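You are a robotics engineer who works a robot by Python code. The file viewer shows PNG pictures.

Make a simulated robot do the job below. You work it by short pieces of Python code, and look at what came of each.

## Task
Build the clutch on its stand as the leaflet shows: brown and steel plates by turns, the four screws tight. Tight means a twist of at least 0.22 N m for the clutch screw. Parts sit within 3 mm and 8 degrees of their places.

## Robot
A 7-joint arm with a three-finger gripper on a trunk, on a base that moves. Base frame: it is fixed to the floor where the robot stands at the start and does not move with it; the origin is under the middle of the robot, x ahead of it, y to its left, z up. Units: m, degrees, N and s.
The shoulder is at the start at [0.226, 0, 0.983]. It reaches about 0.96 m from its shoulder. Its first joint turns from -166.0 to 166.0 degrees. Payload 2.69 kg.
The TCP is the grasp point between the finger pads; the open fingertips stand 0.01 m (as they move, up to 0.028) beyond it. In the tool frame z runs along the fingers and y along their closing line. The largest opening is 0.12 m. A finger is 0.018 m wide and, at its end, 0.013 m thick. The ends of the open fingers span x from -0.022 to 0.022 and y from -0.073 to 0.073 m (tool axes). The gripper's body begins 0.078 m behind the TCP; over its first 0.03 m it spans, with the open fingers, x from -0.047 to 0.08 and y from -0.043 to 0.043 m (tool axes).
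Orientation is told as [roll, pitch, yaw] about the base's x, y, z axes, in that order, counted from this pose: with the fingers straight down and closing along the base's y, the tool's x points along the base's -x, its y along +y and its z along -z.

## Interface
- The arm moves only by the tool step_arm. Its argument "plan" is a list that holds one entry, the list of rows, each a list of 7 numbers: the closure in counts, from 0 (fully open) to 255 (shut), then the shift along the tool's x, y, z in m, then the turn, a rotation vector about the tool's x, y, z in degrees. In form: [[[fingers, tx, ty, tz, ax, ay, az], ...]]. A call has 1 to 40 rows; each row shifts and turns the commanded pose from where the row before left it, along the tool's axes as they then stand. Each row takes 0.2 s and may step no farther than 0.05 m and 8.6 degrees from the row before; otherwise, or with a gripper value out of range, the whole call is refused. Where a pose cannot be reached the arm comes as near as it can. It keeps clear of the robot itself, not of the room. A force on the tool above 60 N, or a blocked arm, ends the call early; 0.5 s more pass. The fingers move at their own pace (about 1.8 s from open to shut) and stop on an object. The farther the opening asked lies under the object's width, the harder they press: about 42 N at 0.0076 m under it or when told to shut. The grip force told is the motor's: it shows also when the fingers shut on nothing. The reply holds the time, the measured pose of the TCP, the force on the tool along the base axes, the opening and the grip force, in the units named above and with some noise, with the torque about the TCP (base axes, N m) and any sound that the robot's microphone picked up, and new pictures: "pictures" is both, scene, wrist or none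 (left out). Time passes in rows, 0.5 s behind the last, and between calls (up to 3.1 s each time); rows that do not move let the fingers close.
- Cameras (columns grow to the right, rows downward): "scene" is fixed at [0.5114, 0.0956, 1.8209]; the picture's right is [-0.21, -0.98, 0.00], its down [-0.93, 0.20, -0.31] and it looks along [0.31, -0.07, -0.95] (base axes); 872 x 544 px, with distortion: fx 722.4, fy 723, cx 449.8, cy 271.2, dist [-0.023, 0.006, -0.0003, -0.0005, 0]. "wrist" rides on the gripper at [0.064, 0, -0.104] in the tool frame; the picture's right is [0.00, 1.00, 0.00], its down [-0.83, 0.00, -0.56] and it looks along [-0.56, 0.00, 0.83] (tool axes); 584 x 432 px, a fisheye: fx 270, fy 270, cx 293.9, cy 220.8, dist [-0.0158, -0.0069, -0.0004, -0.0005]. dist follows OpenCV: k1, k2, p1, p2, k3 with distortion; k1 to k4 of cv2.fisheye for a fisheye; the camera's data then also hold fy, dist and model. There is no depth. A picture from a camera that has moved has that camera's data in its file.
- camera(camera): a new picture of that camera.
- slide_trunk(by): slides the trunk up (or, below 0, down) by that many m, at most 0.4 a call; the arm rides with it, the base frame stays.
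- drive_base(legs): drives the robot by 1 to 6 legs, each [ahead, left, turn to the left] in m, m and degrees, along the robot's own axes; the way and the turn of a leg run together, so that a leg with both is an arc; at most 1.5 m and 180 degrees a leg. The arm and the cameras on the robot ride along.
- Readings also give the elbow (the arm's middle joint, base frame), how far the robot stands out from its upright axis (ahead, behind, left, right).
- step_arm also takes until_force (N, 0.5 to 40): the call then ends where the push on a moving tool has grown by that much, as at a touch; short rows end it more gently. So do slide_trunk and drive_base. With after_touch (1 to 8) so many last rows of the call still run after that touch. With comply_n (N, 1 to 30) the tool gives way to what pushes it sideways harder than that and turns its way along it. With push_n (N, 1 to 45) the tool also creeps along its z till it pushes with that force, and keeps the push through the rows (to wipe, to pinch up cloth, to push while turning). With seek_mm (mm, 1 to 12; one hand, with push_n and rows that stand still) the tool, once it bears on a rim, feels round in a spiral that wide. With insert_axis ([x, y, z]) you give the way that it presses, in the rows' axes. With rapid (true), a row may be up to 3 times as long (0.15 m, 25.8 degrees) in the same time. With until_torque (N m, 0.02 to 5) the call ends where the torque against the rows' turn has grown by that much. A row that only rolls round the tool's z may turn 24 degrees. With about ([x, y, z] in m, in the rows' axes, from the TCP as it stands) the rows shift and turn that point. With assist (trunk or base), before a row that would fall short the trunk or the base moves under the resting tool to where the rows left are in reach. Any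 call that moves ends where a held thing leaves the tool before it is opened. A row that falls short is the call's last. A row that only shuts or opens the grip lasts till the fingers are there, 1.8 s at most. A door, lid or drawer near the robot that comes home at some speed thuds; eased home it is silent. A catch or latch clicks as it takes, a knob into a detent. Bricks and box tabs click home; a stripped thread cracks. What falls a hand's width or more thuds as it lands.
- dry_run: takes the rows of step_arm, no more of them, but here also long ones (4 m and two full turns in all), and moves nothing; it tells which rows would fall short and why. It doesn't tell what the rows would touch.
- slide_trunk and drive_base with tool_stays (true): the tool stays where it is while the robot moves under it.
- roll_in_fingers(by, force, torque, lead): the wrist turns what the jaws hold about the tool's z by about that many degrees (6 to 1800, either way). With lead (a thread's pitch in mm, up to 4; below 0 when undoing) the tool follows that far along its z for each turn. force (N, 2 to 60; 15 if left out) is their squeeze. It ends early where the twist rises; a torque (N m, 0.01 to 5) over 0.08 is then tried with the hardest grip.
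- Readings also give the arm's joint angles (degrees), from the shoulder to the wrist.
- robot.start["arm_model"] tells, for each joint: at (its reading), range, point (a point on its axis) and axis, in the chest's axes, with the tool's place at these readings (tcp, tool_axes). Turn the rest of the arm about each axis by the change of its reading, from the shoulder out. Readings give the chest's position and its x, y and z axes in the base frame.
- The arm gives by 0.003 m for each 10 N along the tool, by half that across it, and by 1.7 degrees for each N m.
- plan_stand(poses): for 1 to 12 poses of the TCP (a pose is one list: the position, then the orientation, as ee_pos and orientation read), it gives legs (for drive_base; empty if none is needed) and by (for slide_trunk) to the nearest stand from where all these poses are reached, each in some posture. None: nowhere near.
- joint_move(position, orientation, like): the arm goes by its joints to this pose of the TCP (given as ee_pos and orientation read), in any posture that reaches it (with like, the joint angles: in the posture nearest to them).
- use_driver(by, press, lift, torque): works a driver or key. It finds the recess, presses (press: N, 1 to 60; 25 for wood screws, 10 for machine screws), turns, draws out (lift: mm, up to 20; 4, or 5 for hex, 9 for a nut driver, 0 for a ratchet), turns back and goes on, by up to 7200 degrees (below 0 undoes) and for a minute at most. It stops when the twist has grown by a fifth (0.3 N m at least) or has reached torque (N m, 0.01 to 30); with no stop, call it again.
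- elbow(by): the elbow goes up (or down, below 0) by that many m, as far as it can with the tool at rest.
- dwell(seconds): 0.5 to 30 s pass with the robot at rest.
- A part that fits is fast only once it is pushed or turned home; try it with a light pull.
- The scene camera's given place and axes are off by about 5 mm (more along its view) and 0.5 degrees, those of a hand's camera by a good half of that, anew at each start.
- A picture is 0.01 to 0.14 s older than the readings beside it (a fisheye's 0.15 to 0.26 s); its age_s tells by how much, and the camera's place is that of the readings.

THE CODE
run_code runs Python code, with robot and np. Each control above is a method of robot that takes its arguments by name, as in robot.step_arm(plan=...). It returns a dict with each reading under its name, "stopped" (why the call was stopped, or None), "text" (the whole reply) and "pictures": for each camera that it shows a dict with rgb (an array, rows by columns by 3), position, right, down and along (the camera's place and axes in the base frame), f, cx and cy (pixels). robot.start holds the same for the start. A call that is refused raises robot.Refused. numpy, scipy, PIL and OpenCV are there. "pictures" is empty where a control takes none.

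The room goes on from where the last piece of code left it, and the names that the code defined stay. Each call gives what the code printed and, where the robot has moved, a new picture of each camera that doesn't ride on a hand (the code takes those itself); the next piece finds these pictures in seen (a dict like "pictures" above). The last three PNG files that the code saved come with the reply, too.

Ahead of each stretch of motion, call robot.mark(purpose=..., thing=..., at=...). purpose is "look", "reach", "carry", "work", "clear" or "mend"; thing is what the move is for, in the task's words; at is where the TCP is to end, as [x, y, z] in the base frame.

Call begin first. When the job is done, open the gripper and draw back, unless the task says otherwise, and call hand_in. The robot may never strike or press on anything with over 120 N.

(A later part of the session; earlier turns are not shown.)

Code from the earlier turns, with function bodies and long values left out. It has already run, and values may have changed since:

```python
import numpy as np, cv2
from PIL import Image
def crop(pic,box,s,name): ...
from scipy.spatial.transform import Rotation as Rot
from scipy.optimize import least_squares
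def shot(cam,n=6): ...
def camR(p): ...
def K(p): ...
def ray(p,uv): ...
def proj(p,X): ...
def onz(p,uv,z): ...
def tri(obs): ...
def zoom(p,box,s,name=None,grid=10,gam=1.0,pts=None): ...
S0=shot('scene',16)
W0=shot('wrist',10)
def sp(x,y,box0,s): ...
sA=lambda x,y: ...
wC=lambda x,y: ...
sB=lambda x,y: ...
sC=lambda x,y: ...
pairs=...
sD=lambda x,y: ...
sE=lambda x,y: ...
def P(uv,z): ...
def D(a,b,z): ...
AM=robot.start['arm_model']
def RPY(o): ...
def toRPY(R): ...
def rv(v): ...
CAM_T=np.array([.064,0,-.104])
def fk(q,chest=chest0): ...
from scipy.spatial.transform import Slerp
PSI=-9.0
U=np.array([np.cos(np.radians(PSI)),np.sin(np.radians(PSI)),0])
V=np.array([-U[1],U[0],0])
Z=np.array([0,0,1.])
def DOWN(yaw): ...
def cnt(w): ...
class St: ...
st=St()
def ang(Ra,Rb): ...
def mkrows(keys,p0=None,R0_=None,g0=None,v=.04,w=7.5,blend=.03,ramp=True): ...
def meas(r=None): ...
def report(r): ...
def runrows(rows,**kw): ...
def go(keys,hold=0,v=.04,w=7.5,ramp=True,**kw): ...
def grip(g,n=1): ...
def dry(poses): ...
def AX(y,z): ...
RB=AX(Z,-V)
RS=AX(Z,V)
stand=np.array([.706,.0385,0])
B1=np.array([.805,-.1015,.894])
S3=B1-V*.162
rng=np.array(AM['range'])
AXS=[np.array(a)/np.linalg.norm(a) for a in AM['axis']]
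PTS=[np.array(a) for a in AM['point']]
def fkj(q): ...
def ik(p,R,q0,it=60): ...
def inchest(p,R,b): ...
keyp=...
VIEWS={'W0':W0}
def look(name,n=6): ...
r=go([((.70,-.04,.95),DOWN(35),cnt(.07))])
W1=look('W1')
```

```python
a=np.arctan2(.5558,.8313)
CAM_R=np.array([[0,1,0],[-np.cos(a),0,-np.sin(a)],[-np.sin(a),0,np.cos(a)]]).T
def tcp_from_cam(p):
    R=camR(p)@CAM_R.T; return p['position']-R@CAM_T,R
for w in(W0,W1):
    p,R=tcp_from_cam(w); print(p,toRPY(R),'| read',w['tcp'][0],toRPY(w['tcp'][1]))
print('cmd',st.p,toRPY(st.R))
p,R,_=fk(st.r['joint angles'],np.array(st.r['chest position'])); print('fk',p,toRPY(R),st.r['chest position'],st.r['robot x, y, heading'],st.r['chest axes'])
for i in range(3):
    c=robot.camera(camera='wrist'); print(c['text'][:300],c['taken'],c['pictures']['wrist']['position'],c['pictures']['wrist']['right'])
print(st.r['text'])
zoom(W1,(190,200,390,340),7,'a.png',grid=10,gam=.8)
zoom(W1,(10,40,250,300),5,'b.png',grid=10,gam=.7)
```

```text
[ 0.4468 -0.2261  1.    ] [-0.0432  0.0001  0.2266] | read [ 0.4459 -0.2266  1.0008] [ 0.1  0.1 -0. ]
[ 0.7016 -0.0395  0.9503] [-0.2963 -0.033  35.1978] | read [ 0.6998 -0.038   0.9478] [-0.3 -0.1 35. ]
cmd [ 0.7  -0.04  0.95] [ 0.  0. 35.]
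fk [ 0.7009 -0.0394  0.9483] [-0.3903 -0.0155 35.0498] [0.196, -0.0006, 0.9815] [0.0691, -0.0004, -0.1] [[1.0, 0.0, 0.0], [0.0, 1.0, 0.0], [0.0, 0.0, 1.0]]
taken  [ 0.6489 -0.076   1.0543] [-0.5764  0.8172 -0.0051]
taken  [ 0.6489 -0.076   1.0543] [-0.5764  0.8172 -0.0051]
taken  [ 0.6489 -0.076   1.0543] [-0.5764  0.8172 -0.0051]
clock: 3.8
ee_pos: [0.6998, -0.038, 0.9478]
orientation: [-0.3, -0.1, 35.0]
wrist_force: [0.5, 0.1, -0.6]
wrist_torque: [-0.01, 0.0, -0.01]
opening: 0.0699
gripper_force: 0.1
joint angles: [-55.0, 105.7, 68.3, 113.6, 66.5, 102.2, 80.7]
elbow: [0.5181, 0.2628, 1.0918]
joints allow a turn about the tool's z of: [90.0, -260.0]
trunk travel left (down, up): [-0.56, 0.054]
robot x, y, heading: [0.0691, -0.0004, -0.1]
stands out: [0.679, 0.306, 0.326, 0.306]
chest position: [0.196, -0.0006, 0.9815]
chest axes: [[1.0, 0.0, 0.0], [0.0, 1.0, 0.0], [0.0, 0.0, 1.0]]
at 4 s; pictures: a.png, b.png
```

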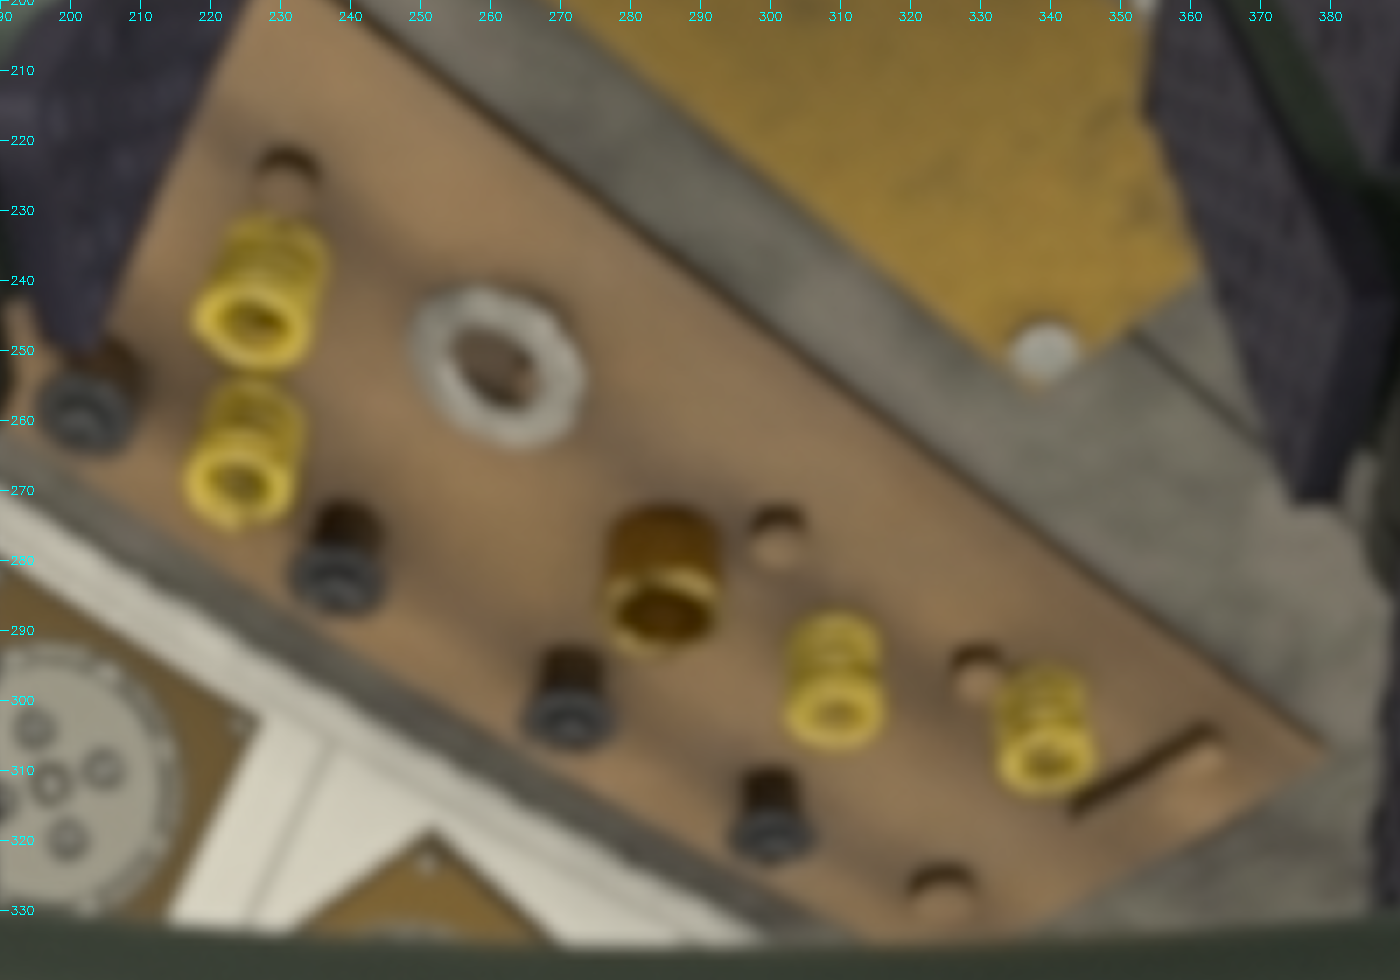

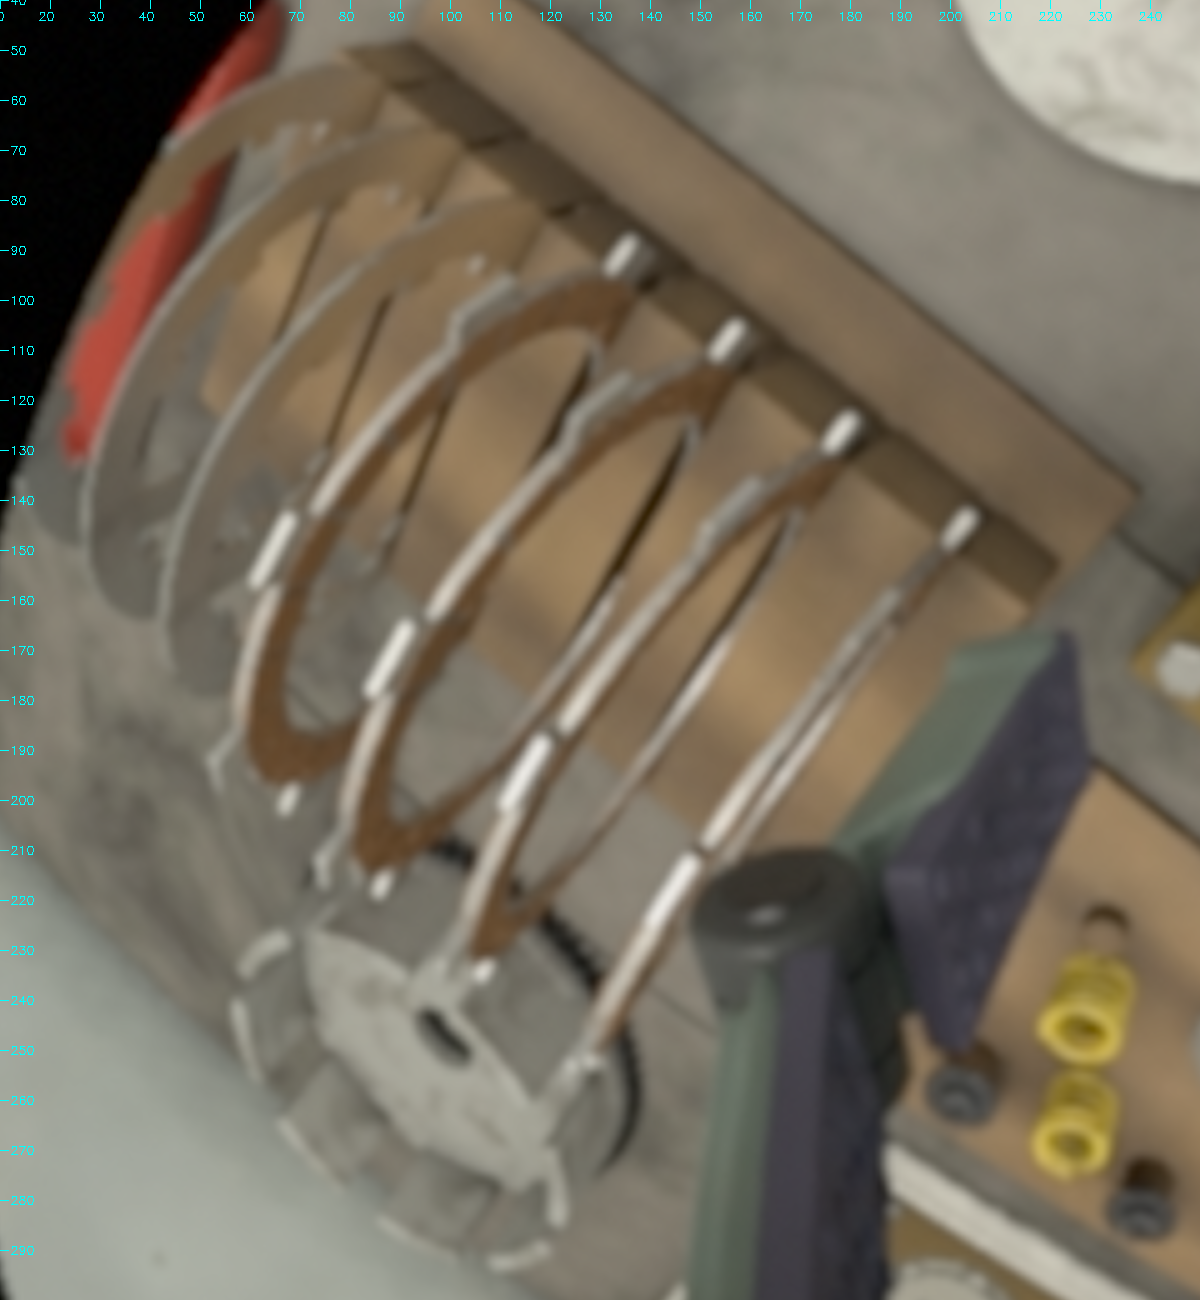

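```python
CAL=dict(w=np.zeros(6),s=np.zeros(6))  # wrist mount error (camera axes) and scene error
def cal(p,C=None):
    C=C or CAL; e=C['w'] if p['model']=='fisheye' else C['s']
    R=camR(p); q=dict(p); q['position']=p['position']+R@e[:3]; R=R@rv(e[3:]); q['right'],q['down'],q['along']=R.T; return q
def gray(p): return p['f32'].mean(2) if 'f32' in p else p['rgb'].astype(np.float32).mean(2)
def ortho(p,c,half,res,z,ax=(np.array([1.,0,0]),np.array([0,1.,0])),color=False):
    n=int(round(half/res)); g=np.arange(-n,n+1)*res; A,B=np.meshgrid(g,g)
    X=np.array([c[0],c[1],z])+A.reshape(-1,1)*ax[0]+B.reshape(-1,1)*ax[1]
    uv=proj(p,X).astype(np.float32).reshape(2*n+1,2*n+1,2)
    return cv2.remap(p['f32'] if color else gray(p),uv[...,0],uv[...,1],cv2.INTER_CUBIC)
def topview(p,c,half,z,name=None,px=900,gam=.8,circ=(),pts=()):
    res=2*half/px; im=ortho(p,c,half,res,z,(-V,-U),True); im=(np.clip(im/255,0,1)**gam*255).astype(np.uint8).copy(); n=im.shape[0]//2
    f=lambda q:(int(round((n-(np.r_[q[:2],0]-np.r_[c[:2],0])@V/res)*16)),int(round((n-(np.r_[q[:2],0]-np.r_[c[:2],0])@U/res)*16)))
    for q,r in circ: cv2.circle(im,f(q),int(r/res*16),(255,0,255),1,cv2.LINE_AA,4)
    for q in pts: cv2.circle(im,f(q),32,(0,255,0),-1,cv2.LINE_AA,4)
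    if name: Image.fromarray(im).save(name)
    return im
def match(pa,pb,X,half=.012,srch=.012,res=.0006):
    a=ortho(cal(pa),X,half,res,X[2]); b=ortho(cal(pb),X,half+srch,res,X[2])
    hp=lambda im:cv2.GaussianBlur(im,(0,0),.001/res)-cv2.GaussianBlur(im,(0,0),.006/res)
    m=cv2.matchTemplate(hp(b),hp(a),cv2.TM_CCOEFF_NORMED); j,i=np.unravel_index(m.argmax(),m.shape)
    if not(1<i<m.shape[1]-2 and 1<j<m.shape[0]-2): return None
    H=np.array([[m[j,i+1]+m[j,i-1]-2*m[j,i],(m[j+1,i+1]+m[j-1,i-1]-m[j+1,i-1]-m[j-1,i+1])/4],[0,m[j+1,i]+m[j-1,i]-2*m[j,i]]]);H[1,0]=H[0,1]
    ev=np.linalg.eigvalsh(-H)
    if ev[0]<=0 or ev[0]/ev[1]<.2: return None
    d=-np.linalg.solve(H,[(m[j,i+1]-m[j,i-1])/2,(m[j+1,i]-m[j-1,i])/2]); n=m.shape[0]//2
    return m[j,i],np.array([X[0]+(i+d[0]-n)*res,X[1]+(j+d[1]-n)*res,X[2]])
VIEWS['S0']=S0
wa=lambda x,y:(x/2.5,y/2.5); wb=lambda x,y:sp(x,y,(190,200),7); wc=lambda x,y:sp(x,y,(10,40),5)
TR={k:{'S0':a,'W0':b} for k,(a,b) in pairs.items()}
TR['bolt']['W1']=wa(619,435); TR['h1']['W1']=wa(650,117); TR['h2']['W1']=wa(574,55); TR['h4']['W1']=wa(725,46); TR['knob']['W1']=wa(643,42)
TR['rackc1']['W1']=wc(1141,491); TR['rackc2']['W1']=wa(258,77)
for k,q in zip(['tab1','tab2','tab3','tab4'],[(961,528),(842,431),(728,340),(623,255)]): TR[k]['W1']=wc(*q)
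TR['boltFL']={'S0':sB(778,123),'W1':wb(1045,352)}; TR['boltNR']={'S0':sB(1394,666),'W1':wa(882,182)}; TR['boltNL']={'S0':sB(801,699),'W1':wa(1086,441)}
for k,a,b in[('sp1',(398,456),(1046,765)),('sp2',(598,365),(835,714)),('sp3',(1140,201),(240,485)),('sp4',(1239,338),(254,321)),('bush',(798,344),(663,614)),('sc1',(475,189),(772,835)),('sc2',(738,176),(570,718)),('sc3',(1000,162),(337,580)),('sc4',(1264,149),(85,416)),('washer',(1054,417),(498,368)),('boardc',(73,629),(1330,750))]:
    TR[k]={'S0':sD(*a),'W1':wb(*b)}
for k,a,b in[('top1',(348,1022),(672,893)),('top2',(468,1017),(526,770)),('top3',(587,1011),(389,658)),('top4',(706,1005),(272,549))]: TR[k]={'S0':sC(*a),'W1':wc(*b)}
def bundle(TR,sig=.4,verbose=True):
    ks=list(TR); names=sorted({v for k in ks for v in TR[k]})
    idx={v:[i for i,k in enumerate(ks) if v in TR[k]] for v in names}; uv={v:np.array([TR[ks[i]][v] for i in idx[v]]) for v in names}
    def solveX(C):
        A=np.zeros((len(ks),3,3));b=np.zeros((len(ks),3)); cs={v:cal(VIEWS[v],C) for v in names}
        for v in names:
            d=ray(cs[v],uv[v]); M=np.eye(3)-d[:,:,None]*d[:,None,:]; w=(cs[v]['f']/np.linalg.norm(X0[idx[v]]-cs[v]['position'],axis=1))**2
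            A[idx[v]]+=M*w[:,None,None]; b[idx[v]]+=(M@cs[v]['position'])*w[:,None]
        return np.linalg.solve(A,b[...,None])[...,0],cs
    X0=np.array([tri([(cal(VIEWS[v]),u) for v,u in TR[k].items()])[0] for k in ks])
    def f(x):
        C=dict(w=x[:6],s=x[6:]); X,cs=solveX(C)
        return np.r_[np.concatenate([(proj(cs[v],X[idx[v]])-uv[v]).ravel() for v in names])/sig,x/np.r_[[.002]*3,[.25]*3,.004,.004,.008,[.5]*3]]
    o=least_squares(f,np.r_[CAL['w'],CAL['s']],x_scale=np.r_[[.002]*3,[.25]*3,[.005]*3,[.5]*3],loss='soft_l1')
    CAL['w'],CAL['s']=o.x[:6],o.x[6:]; X,cs=solveX(CAL)
    if verbose:
        print('w',CAL['w'],'s',CAL['s']); print('sd',np.sqrt(np.diag(np.linalg.inv(o.jac.T@o.jac))))
        print({v:(len(idx[v]),round(float(np.sqrt(np.mean((proj(cs[v],X[idx[v]])-uv[v])**2))),2)) for v in names})
    return dict(zip(ks,X))
PT=bundle(TR)
for k,v in PT.items(): print(k,v)
def circle_pts(c,n,r,N=72):
    n=np.array(n,float);n/=np.linalg.norm(n); a=np.cross(n,[0,1,0] if abs(n[1])<.9 else [1,0,0]);a/=np.linalg.norm(a);b=np.cross(n,a); t=np.linspace(0,2*np.pi,N,endpoint=False)
    return np.array(c)+r*(np.cos(t)[:,None]*a+np.sin(t)[:,None]*b)
from scipy.ndimage import map_coordinates
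def edges(p,uv,rad=2.5,sign=0,img=None):
    """search along the normals of a closed curve; sign +1: brighter outward"""
    g=gray(p) if img is None else img; t=np.roll(uv,-1,0)-np.roll(uv,1,0); n=np.c_[t[:,1],-t[:,0]]; n/=np.linalg.norm(n,axis=1)[:,None]
    if np.mean(np.sum(n*(uv-uv.mean(0)),1))<0: n=-n
    s=np.arange(-rad,rad+.01,.1); Pq=uv[:,None]+s[None,:,None]*n[:,None]
    val=map_coordinates(g,[Pq[...,1],Pq[...,0]],order=3,mode='nearest'); d=np.gradient(val,.1,axis=1); d=np.abs(d) if sign==0 else d*sign
    k=d.argmax(1); ok=(k>0)&(k<len(s)-1); return uv+s[k][:,None]*n,n,d.max(1)*ok
def fitcirc(obs,x0,model,its=3,rad=2.5,thr=3,scale=None,prior=None):
    """obs: list of (view,ring index,sign,img,maskfn); model(x)-> list of Nx3 rings"""
    x=np.array(x0,float)
    for it in range(its):
        E=[]
        for p,i,sg,img,mk in obs:
            c=cal(p); X=model(x)[i]; uv=proj(c,X); e,n,w=edges(p,uv,rad if it==0 else min(rad,2),sg,img); ok=w>thr
            if mk is not None: ok&=mk(X,uv)
            E.append((c,i,e,n,ok))
        def f(x):
            M=model(x); r=[np.sum((proj(c,M[i])-e)*n,1)[ok] for c,i,e,n,ok in E]
            return np.concatenate(r+([prior(x)] if prior else []))
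        o=least_squares(f,x,loss='cauchy',f_scale=.4,x_scale='jac'); x=o.x
    print('fit',x,'med px',round(float(np.median(np.abs(o.fun))),2),'n',[int(e[4].sum()) for e in E]); return x
blue=lambda p:p['f32'][...,2]
wm=lambda x:[circle_pts(x[:3],[x[3],x[4],1],x[5])]
xw=fitcirc([(S0,0,-1,blue(S0),None),(W1,0,-1,blue(W1),None)],[*PT['washer'],0,0,.015],wm)
zoom(W1,(235,230,290,280),16,'a.png',pts=proj(cal(W1),wm(xw)[0]))
```

```text
w [ 0.0016  0.0012  0.0013 -0.0009 -0.0962  0.1327] s [ 0.0033 -0.0014 -0.0052  0.1836  0.4234  0.1095]
sd [0.0025 0.002  0.0024 0.143  0.2049 0.2124 0.0034 0.0037 0.0051 0.2307 0.204  0.1933]
{'S0': (38, 0.13), 'W0': (20, 0.24), 'W1': (29, 0.16)}
h1 [ 0.6543 -0.1076  0.808 ]
h2 [ 0.6477 -0.1441  0.8085]
h3 [ 0.6119 -0.1377  0.8075]
h4 [ 0.6179 -0.1016  0.8075]
knob [ 0.6326 -0.1231  0.8201]
t0 [ 0.6728 -0.3117  0.8009]
t1 [ 0.6485 -0.3486  0.803 ]
t2 [ 0.6057 -0.3584  0.8036]
t3 [ 0.5683 -0.3352  0.8028]
t4 [ 0.5581 -0.2929  0.8023]
t5 [ 0.5817 -0.2552  0.8026]
t6 [ 0.6248 -0.2453  0.8014]
t7 [ 0.6625 -0.2686  0.8014]
bolt [ 0.7636 -0.051   0.8113]
rackc1 [ 0.7398 -0.0777  0.8036]
rackc2 [ 0.7075 -0.277   0.8044]
tab1 [ 0.7459 -0.1     0.8473]
tab2 [ 0.7416 -0.1264  0.8474]
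tab3 [ 0.7371 -0.1522  0.848 ]
tab4 [ 0.7329 -0.1784  0.8479]
boltFL [0.7851 0.0848 0.8138]
boltNR [ 0.6269 -0.0291  0.8138]
boltNL [0.649  0.1069 0.8139]
sp1 [0.8576 0.1477 0.8275]
sp2 [0.8684 0.1034 0.8267]
sp3 [ 0.8799 -0.0154  0.827 ]
sp4 [ 0.846  -0.0292  0.8259]
bush [0.8644 0.0616 0.8256]
sc1 [0.9146 0.1219 0.8211]
sc2 [0.9056 0.0667 0.8208]
sc3 [0.897  0.0113 0.8212]
sc4 [ 0.8875 -0.0441  0.822 ]
washer [0.8409 0.0119 0.8137]
boardc [0.8418 0.2226 0.8049]
top1 [ 0.7769 -0.105   0.9227]
top2 [ 0.7727 -0.1314  0.9216]
top3 [ 0.7681 -0.1572  0.9227]
top4 [ 0.764  -0.1834  0.9225]
fit [ 0.841   0.0118  0.8139  0.0747 -0.2941  0.0155] med px 0.11 n [72, 68]
at 4 s; pictures: a.png
```

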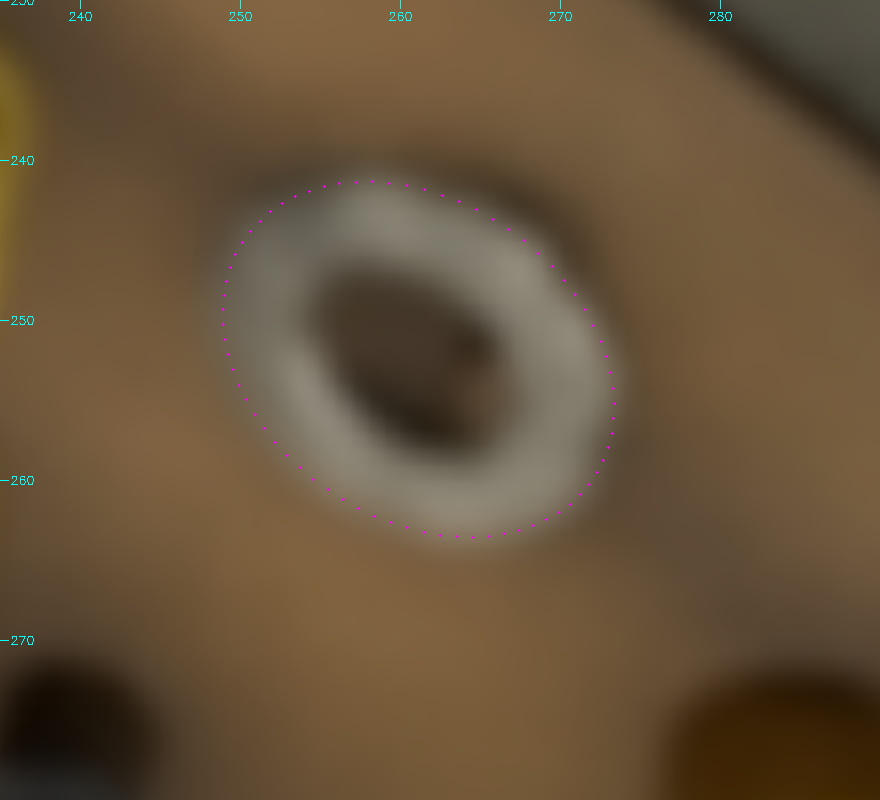

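```python
def nomcam(p,e=np.zeros(6)):
    q=dict(p); q['position']=CAM_T+CAM_R@e[:3]; q['right'],q['down'],q['along']=(CAM_R@rv(e[3:])).T; return q
def padpts(w,zt):
    L=[]
    for (xa,xb,y) in[(-.009,.009,-w/2),(.004,.022,w/2),(-.022,-.004,w/2)]:
        for x in(xa,xb): L+=[(x,y,z) for z in np.linspace(zt-.045,zt,16)]
        L+=[(x,y,zt) for x in np.linspace(xa,xb,7)]
    return np.array(L)
uv=proj(nomcam(W0),padpts(.12,.01))
A=zoom(W0,(110,150,190,280),8,gam=.6,pts=uv);B=zoom(W0,(395,150,490,280),8,gam=.6,pts=uv); Image.fromarray(np.hstack([A,B])).save('a.png')
uv=proj(nomcam(W1),padpts(.07,.0235))
A=zoom(W1,(175,135,240,275),8,gam=.6,pts=uv);B=zoom(W1,(340,135,420,275),8,gam=.6,pts=uv); Image.fromarray(np.hstack([A,B])).save('b.png')
```

```text
at 4 s; pictures: a.png, b.png
```

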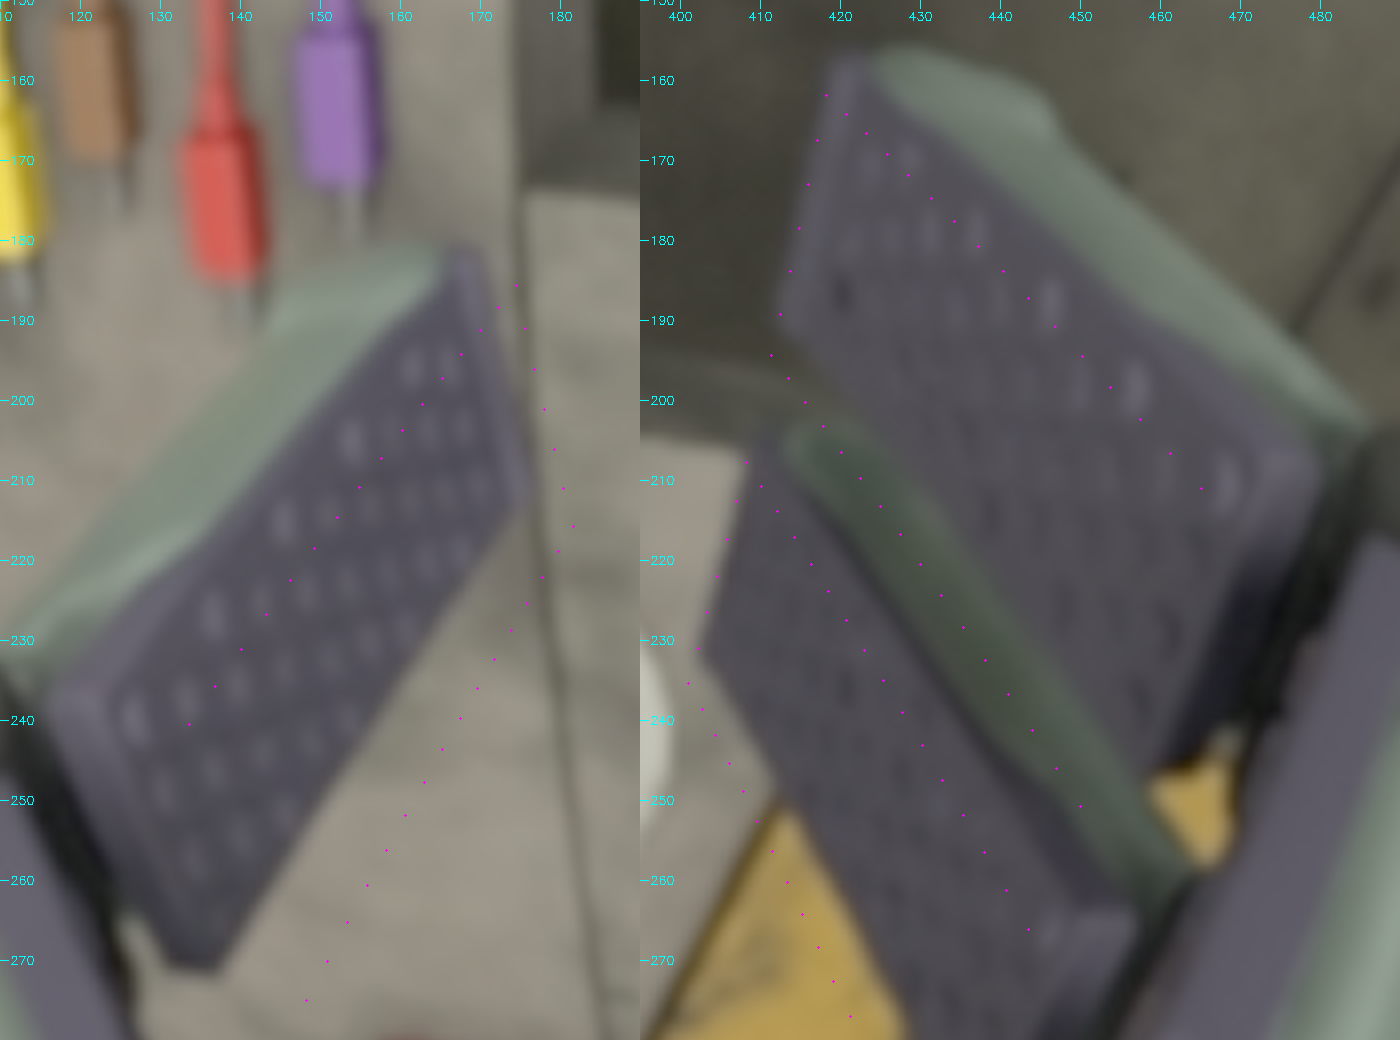

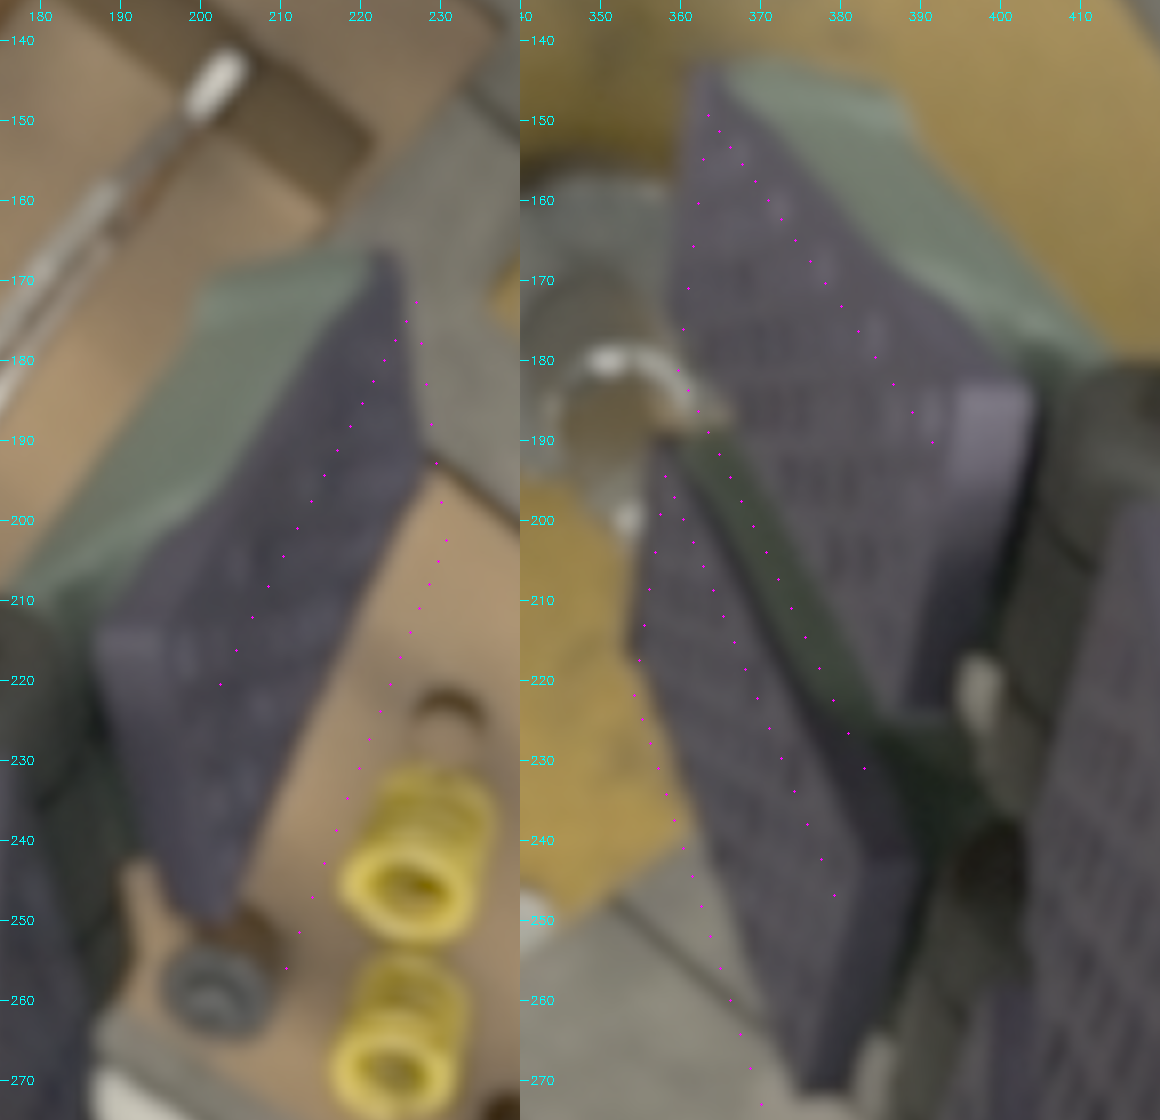

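```python
FO={'W0':(.12,[(170,181),(176.5,211.5),(419,157.5),(412.3,190.5),(409.7,204.5),(402.5,232)],[(123.5,237),(137,271.5),(472,207),(458,246),(449,263.5),(436,293.5)]),
'W1':(.07,[(224.7,166.5),(228.7,195),(361.7,143),(358.7,175),(356.7,189),(353.3,216)],[(195,213.5),(204,249.5),(395,183.5),(388.5,224),(383,242),(375,271.5)])}
xs=np.array([.009,-.009,.022,.004,-.004,-.022]); sg=np.array([-1,-1,1,1,1,1])
def fres(x):
    e=x[:6]; r=[]
    for i,(k,(w,tip,heel)) in enumerate(FO.items()):
        zt=[.01+x[10],x[6]][i]; c=nomcam(VIEWS[k],e)
        r+=[(proj(c,np.c_[xs,sg*(w/2+x[9]),np.full(6,zt)])-tip).ravel()/.6,(proj(c,np.c_[xs,sg*(w/2+x[9]+x[7]),np.full(6,zt-x[8])])-heel).ravel()/1.]
    return np.r_[np.concatenate(r),e/np.r_[[.002]*3,[.25]*3],x[9]/.001,x[10]/.0007]
o=least_squares(fres,[0]*6+[.024,.003,.04,0,0],x_scale='jac'); print(o.x,np.sqrt(np.diag(np.linalg.inv(o.jac.T@o.jac)))); print(o.fun.round(1)); print('cam in tool',nomcam(W0,o.x[:6])['position']); EF=o.x[:6]
```

```text
[ 0.0004  0.0018  0.0023 -0.0778  0.216  -0.0986  0.0259  0.0018  0.0458  0.0004 -0.0001] [0.0004 0.0006 0.0008 0.2033 0.1762 0.0763 0.0007 0.0002 0.0004 0.0003 0.0007]
[ 0.4  0.1  1.6  0.5  0.5 -0.5 -0.  -0.2 -1.1 -0.8 -1.3  0.3 -0.7 -0.3  1.3  0.6  0.7 -0.  -1.1  1.9  1.   0.1 -0.7  0.6 -0.2 -0.4 -0.7  2.1  1.3
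  0.1  0.3  0.2  0.8 -0.9  0.2  0.3 -0.6 -0.7 -0.9 -0.3  0.7 -1.  -1.5 -0.   0.1 -1.9 -0.1  0.2  0.2  0.9  1.1 -0.3  0.9 -0.4  0.4 -0.2]
cam in tool [ 0.0612  0.0004 -0.1031]
at 4 s; pictures: none, as the robot has not moved
```

```python
def tipz(w): return .028-.055+np.sqrt(.055**2-(w/2-.0195)**2)
OFFS=[]
def tcp(p=None):
    p=p or robot.camera(camera='wrist')['pictures']['wrist']
    c=cal(p); n=nomcam(p,EF); R=camR(c)@camR(n).T; return c['position']-R@n['position'],R
def logoff():
    w=robot.camera(camera='wrist')['pictures']['wrist']; p,R=tcp_from_cam(w); pm,Rm=meas()
    OFFS.append(np.r_[R.T@(pm-p),np.degrees(Rot.from_matrix(R.T@Rm).as_rotvec()),pm-p]); return w
_report=report
def report(r):
    w=logoff(); p,R=tcp(w); st.tp,st.tR=p,R
    print('t',r['clock'],'tcp',p,toRPY(R).round(2),'-cmd mm',((p-st.p)*1e3).round(1),'F',r['wrist_force'],'T',r['wrist_torque'],'open',r['opening'],'gf',r['gripper_force'],'stop',r['stopped'])
    print('   read',r['ee_pos'],r['orientation'],'q',r['joint angles'],'elb z',r['elbow'][2],{k:v for k,v in r.items() if k not in robot.start and k not in('taken',)})
r=go([((.80,.008,.93),DOWN(85),cnt(.05)),((.841,.012,.872),DOWN(104),cnt(.046))])
W2=look('W2'); zoom(W2,(0,0,584,345),2.5,'a.png',grid=20,pts=proj(cal(W2),list(PT.values())))
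```

```text
t 6.6 tcp [0.8422 0.0092 0.8733] [ -0.33   0.35 103.8 ] -cmd mm [ 1.2 -2.8  1.3] F [-0.5, 0.5, 0.5] T [-0.03, -0.02, 0.02] open 0.0455 gf 0.0 stop None
   read [0.8431, 0.0108, 0.8718] [-0.1, 0.4, 104.1] q [-47.6, 106.4, 87.9, 89.7, 73.5, 91.7, 33.3] elb z 1.0853 {"joints allow a turn about the tool's z of": [140.0, -210.0]}
at 7 s; pictures: scene, a.png
```

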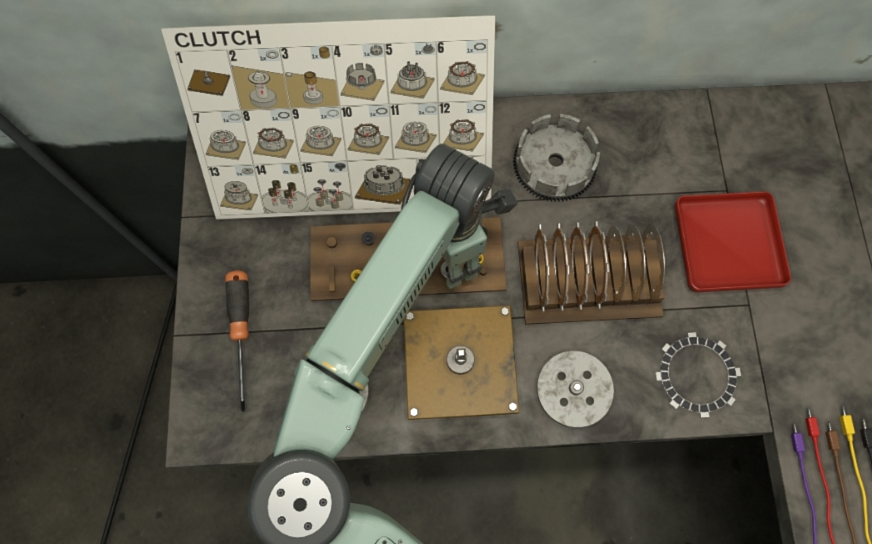

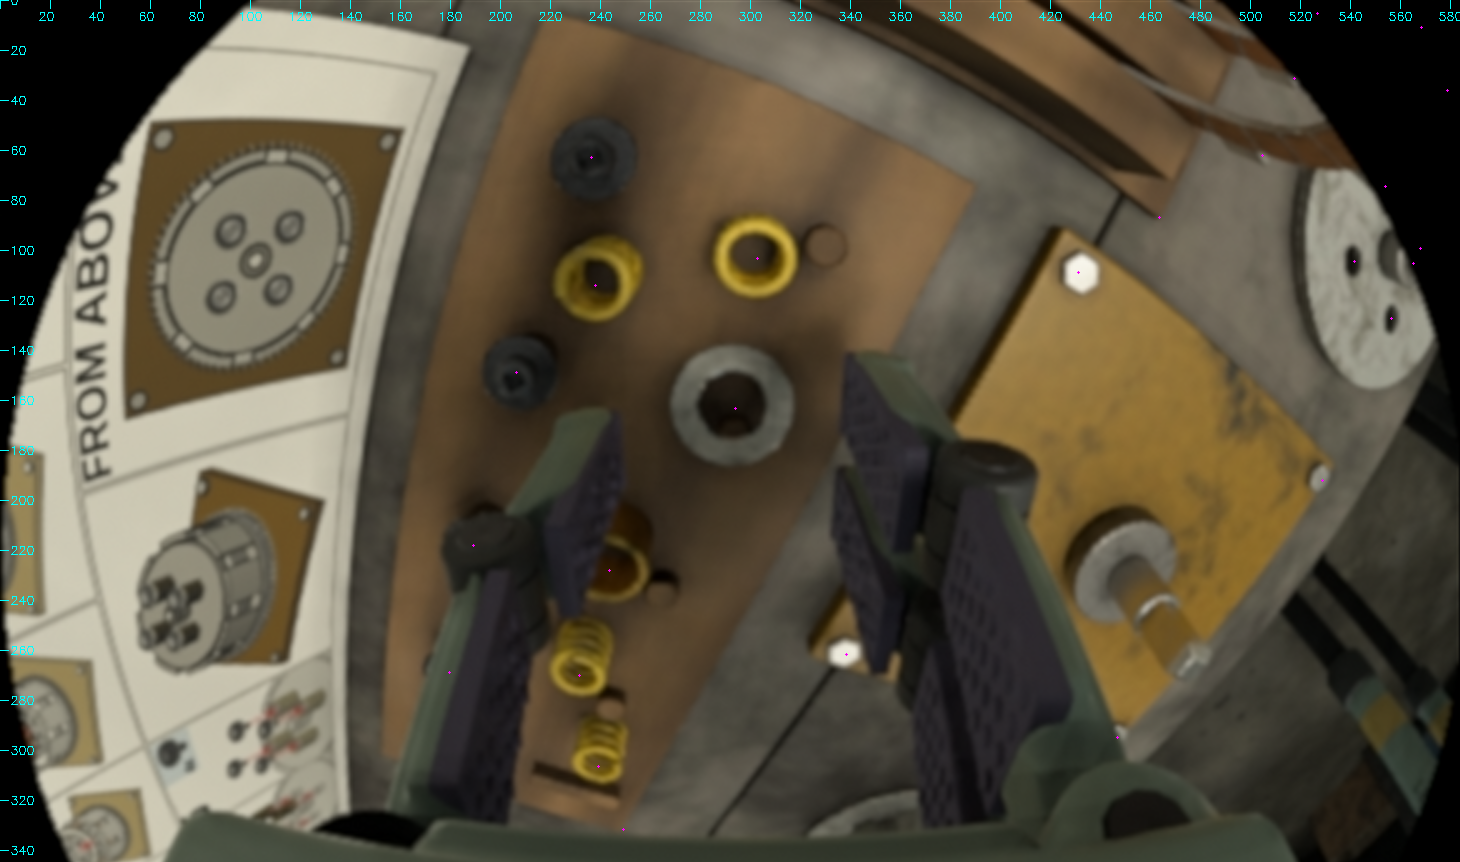

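```python
def blob(p,uv,r=6,sign=1,img=None):
    g=(gray(p) if img is None else img)*sign; u=np.array(uv,float)
    for _ in range(4):
        x0,y0=int(round(u[0])),int(round(u[1])); R=int(r+1); yy,xx=np.mgrid[y0-R:y0+R+1,x0-R:x0+R+1]; a=g[yy,xx]; m=np.hypot(xx-u[0],yy-u[1])<=r
        lo,hi=np.percentile(a[m],15),np.percentile(a[m],92); w=np.clip((a-(lo+.35*(hi-lo)))/(.3*(hi-lo)),0,1)*m; u=np.array([(w*xx).sum(),(w*yy).sum()])/w.sum()
    return tuple(u)
for k,q in dict(bolt=(1081,273),boltFL=(844,653),boltNR=(1319,477),sp4=(755,256),sp3=(594,284),sp2=(578,672),sp1=(597,764),washer=(732,405),h1=(1353,261),h4=(1390,318),rackc1=(1157,217)).items(): TR[k]['W2']=wa(*q)
for k in('bolt','boltFL','boltNR','boltNL'):
    for v in TR[k]:
        rr=.0075/np.linalg.norm(PT[k]-VIEWS[v]['position'])*VIEWS[v]['f']+1
        if not(v=='W2' and k=='boltNR'): TR[k][v]=blob(VIEWS[v],TR[k][v],rr,1,blue(VIEWS[v]))
def addmatches(names,pts,ref='S0',thr=.8,tag='m',half=.012):
    n=0
    for i,X in enumerate(pts):
        t={}
        for v in names:
            uv=proj(cal(VIEWS[v]),X)[0]
            if not(5<uv[0]<579 and 5<uv[1]<325 and np.hypot(uv[0]-294,uv[1]-221)<275): continue
            m=match(VIEWS[ref],VIEWS[v],X,half=half,srch=.005)
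            if m and m[0]>thr: t[v]=tuple(proj(cal(VIEWS[v]),m[1])[0])
        if t: TR.setdefault(f'{tag}{i}',{ref:tuple(proj(cal(VIEWS[ref]),X)[0])}).update(t); n+=1
    return n
PT=bundle(TR)
stc=(PT['bolt']+PT['boltFL']+PT['boltNR']+PT['boltNL'])/4
GRID_S=[np.array([*(stc+a*U+b*V)[:2],.810]) for a in np.arange(-.06,.061,.015) for b in np.arange(-.06,.061,.015) if np.hypot(a,b)>.04 and min(abs(a),abs(b))<.05]
GRID_P=[np.array([.633+a,-.123+b,.8075]) for a in np.arange(-.04,.041,.013) for b in np.arange(-.04,.041,.013) if .025<np.hypot(a,b)<.043]
print(addmatches(['W0','W1','W2'],GRID_S,tag='ms'),addmatches(['W0','W1','W2'],GRID_P,tag='mp'))
PT=bundle(TR)
for k in('bolt','boltFL','boltNR','boltNL','washer','sp4','sp3','bush','rackc1','t0','t4','h1','top1','tab1'): print(k,PT[k])
print('stand z',np.median([v[2] for k,v in PT.items() if k.startswith('ms')]),'press z',np.median([v[2] for k,v in PT.items() if k.startswith('mp')]))
xw=fitcirc([(w,0,-1,blue(w),None) for w in(S0,W1,W2)],xw,wm)
print(np.array(OFFS)); print(tcp(W2))
zoom(W2,(410,190,500,290),12,'a.png',gam=.8); zoom(W2,(195,30,350,200),7,'b.png',gam=.6,pts=proj(cal(W2),wm(xw)[0])); zoom(W2,(40,40,170,180),8,'c.png')
```

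```text
w [ 0.0014  0.0013  0.0015  0.0927 -0.0919  0.1896] s [ 0.0042 -0.0013 -0.0067  0.1906  0.3671  0.1579]
sd [0.0006 0.0015 0.0022 0.1056 0.133  0.1153 0.0033 0.0036 0.0032 0.1981 0.1809 0.098 ]
{'S0': (38, 0.14), 'W0': (20, 0.22), 'W1': (29, 0.17), 'W2': (11, 0.09)}
23 21
w [0.0008 0.0013 0.0016 0.0727 0.038  0.2644] s [ 0.0055 -0.0018 -0.007   0.1679  0.2892  0.1732]
sd [0.0004 0.0016 0.0023 0.0833 0.0942 0.0872 0.0031 0.0036 0.003  0.1999 0.1674 0.0715]
{'S0': (82, 0.14), 'W0': (44, 0.18), 'W1': (57, 0.17), 'W2': (35, 0.1)}
bolt [ 0.7634 -0.0512  0.8126]
boltFL [0.7857 0.0854 0.813 ]
boltNR [ 0.6268 -0.0291  0.812 ]
boltNL [0.6488 0.1074 0.8134]
washer [0.8418 0.012  0.8118]
sp4 [ 0.8467 -0.0292  0.8244]
sp3 [ 0.8805 -0.0153  0.8257]
bush [0.8652 0.0619 0.8243]
rackc1 [ 0.74   -0.0775  0.8028]
t0 [ 0.6725 -0.3117  0.8002]
t4 [ 0.5576 -0.2927  0.8022]
h1 [ 0.6541 -0.1075  0.808 ]
top1 [ 0.7771 -0.1052  0.9222]
tab1 [ 0.7458 -0.1     0.847 ]
stand z 0.8090429615358345 press z 0.8079924166442088
fit [ 0.8419  0.0119  0.8121  0.103  -0.3051  0.0159] med px 0.2 n [72, 68, 72]
[[-0.0002 -0.0007  0.0011 -0.1016  0.1237  0.0646  0.0007  0.0003 -0.0011]]
(array([0.8426, 0.0094, 0.873 ]), array([[ 0.2379, -0.9713,  0.0043],
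       [-0.9713, -0.2379, -0.0066],
       [ 0.0074, -0.0026, -1.    ]]))
at 7 s; pictures: a.png, b.png, c.png
```

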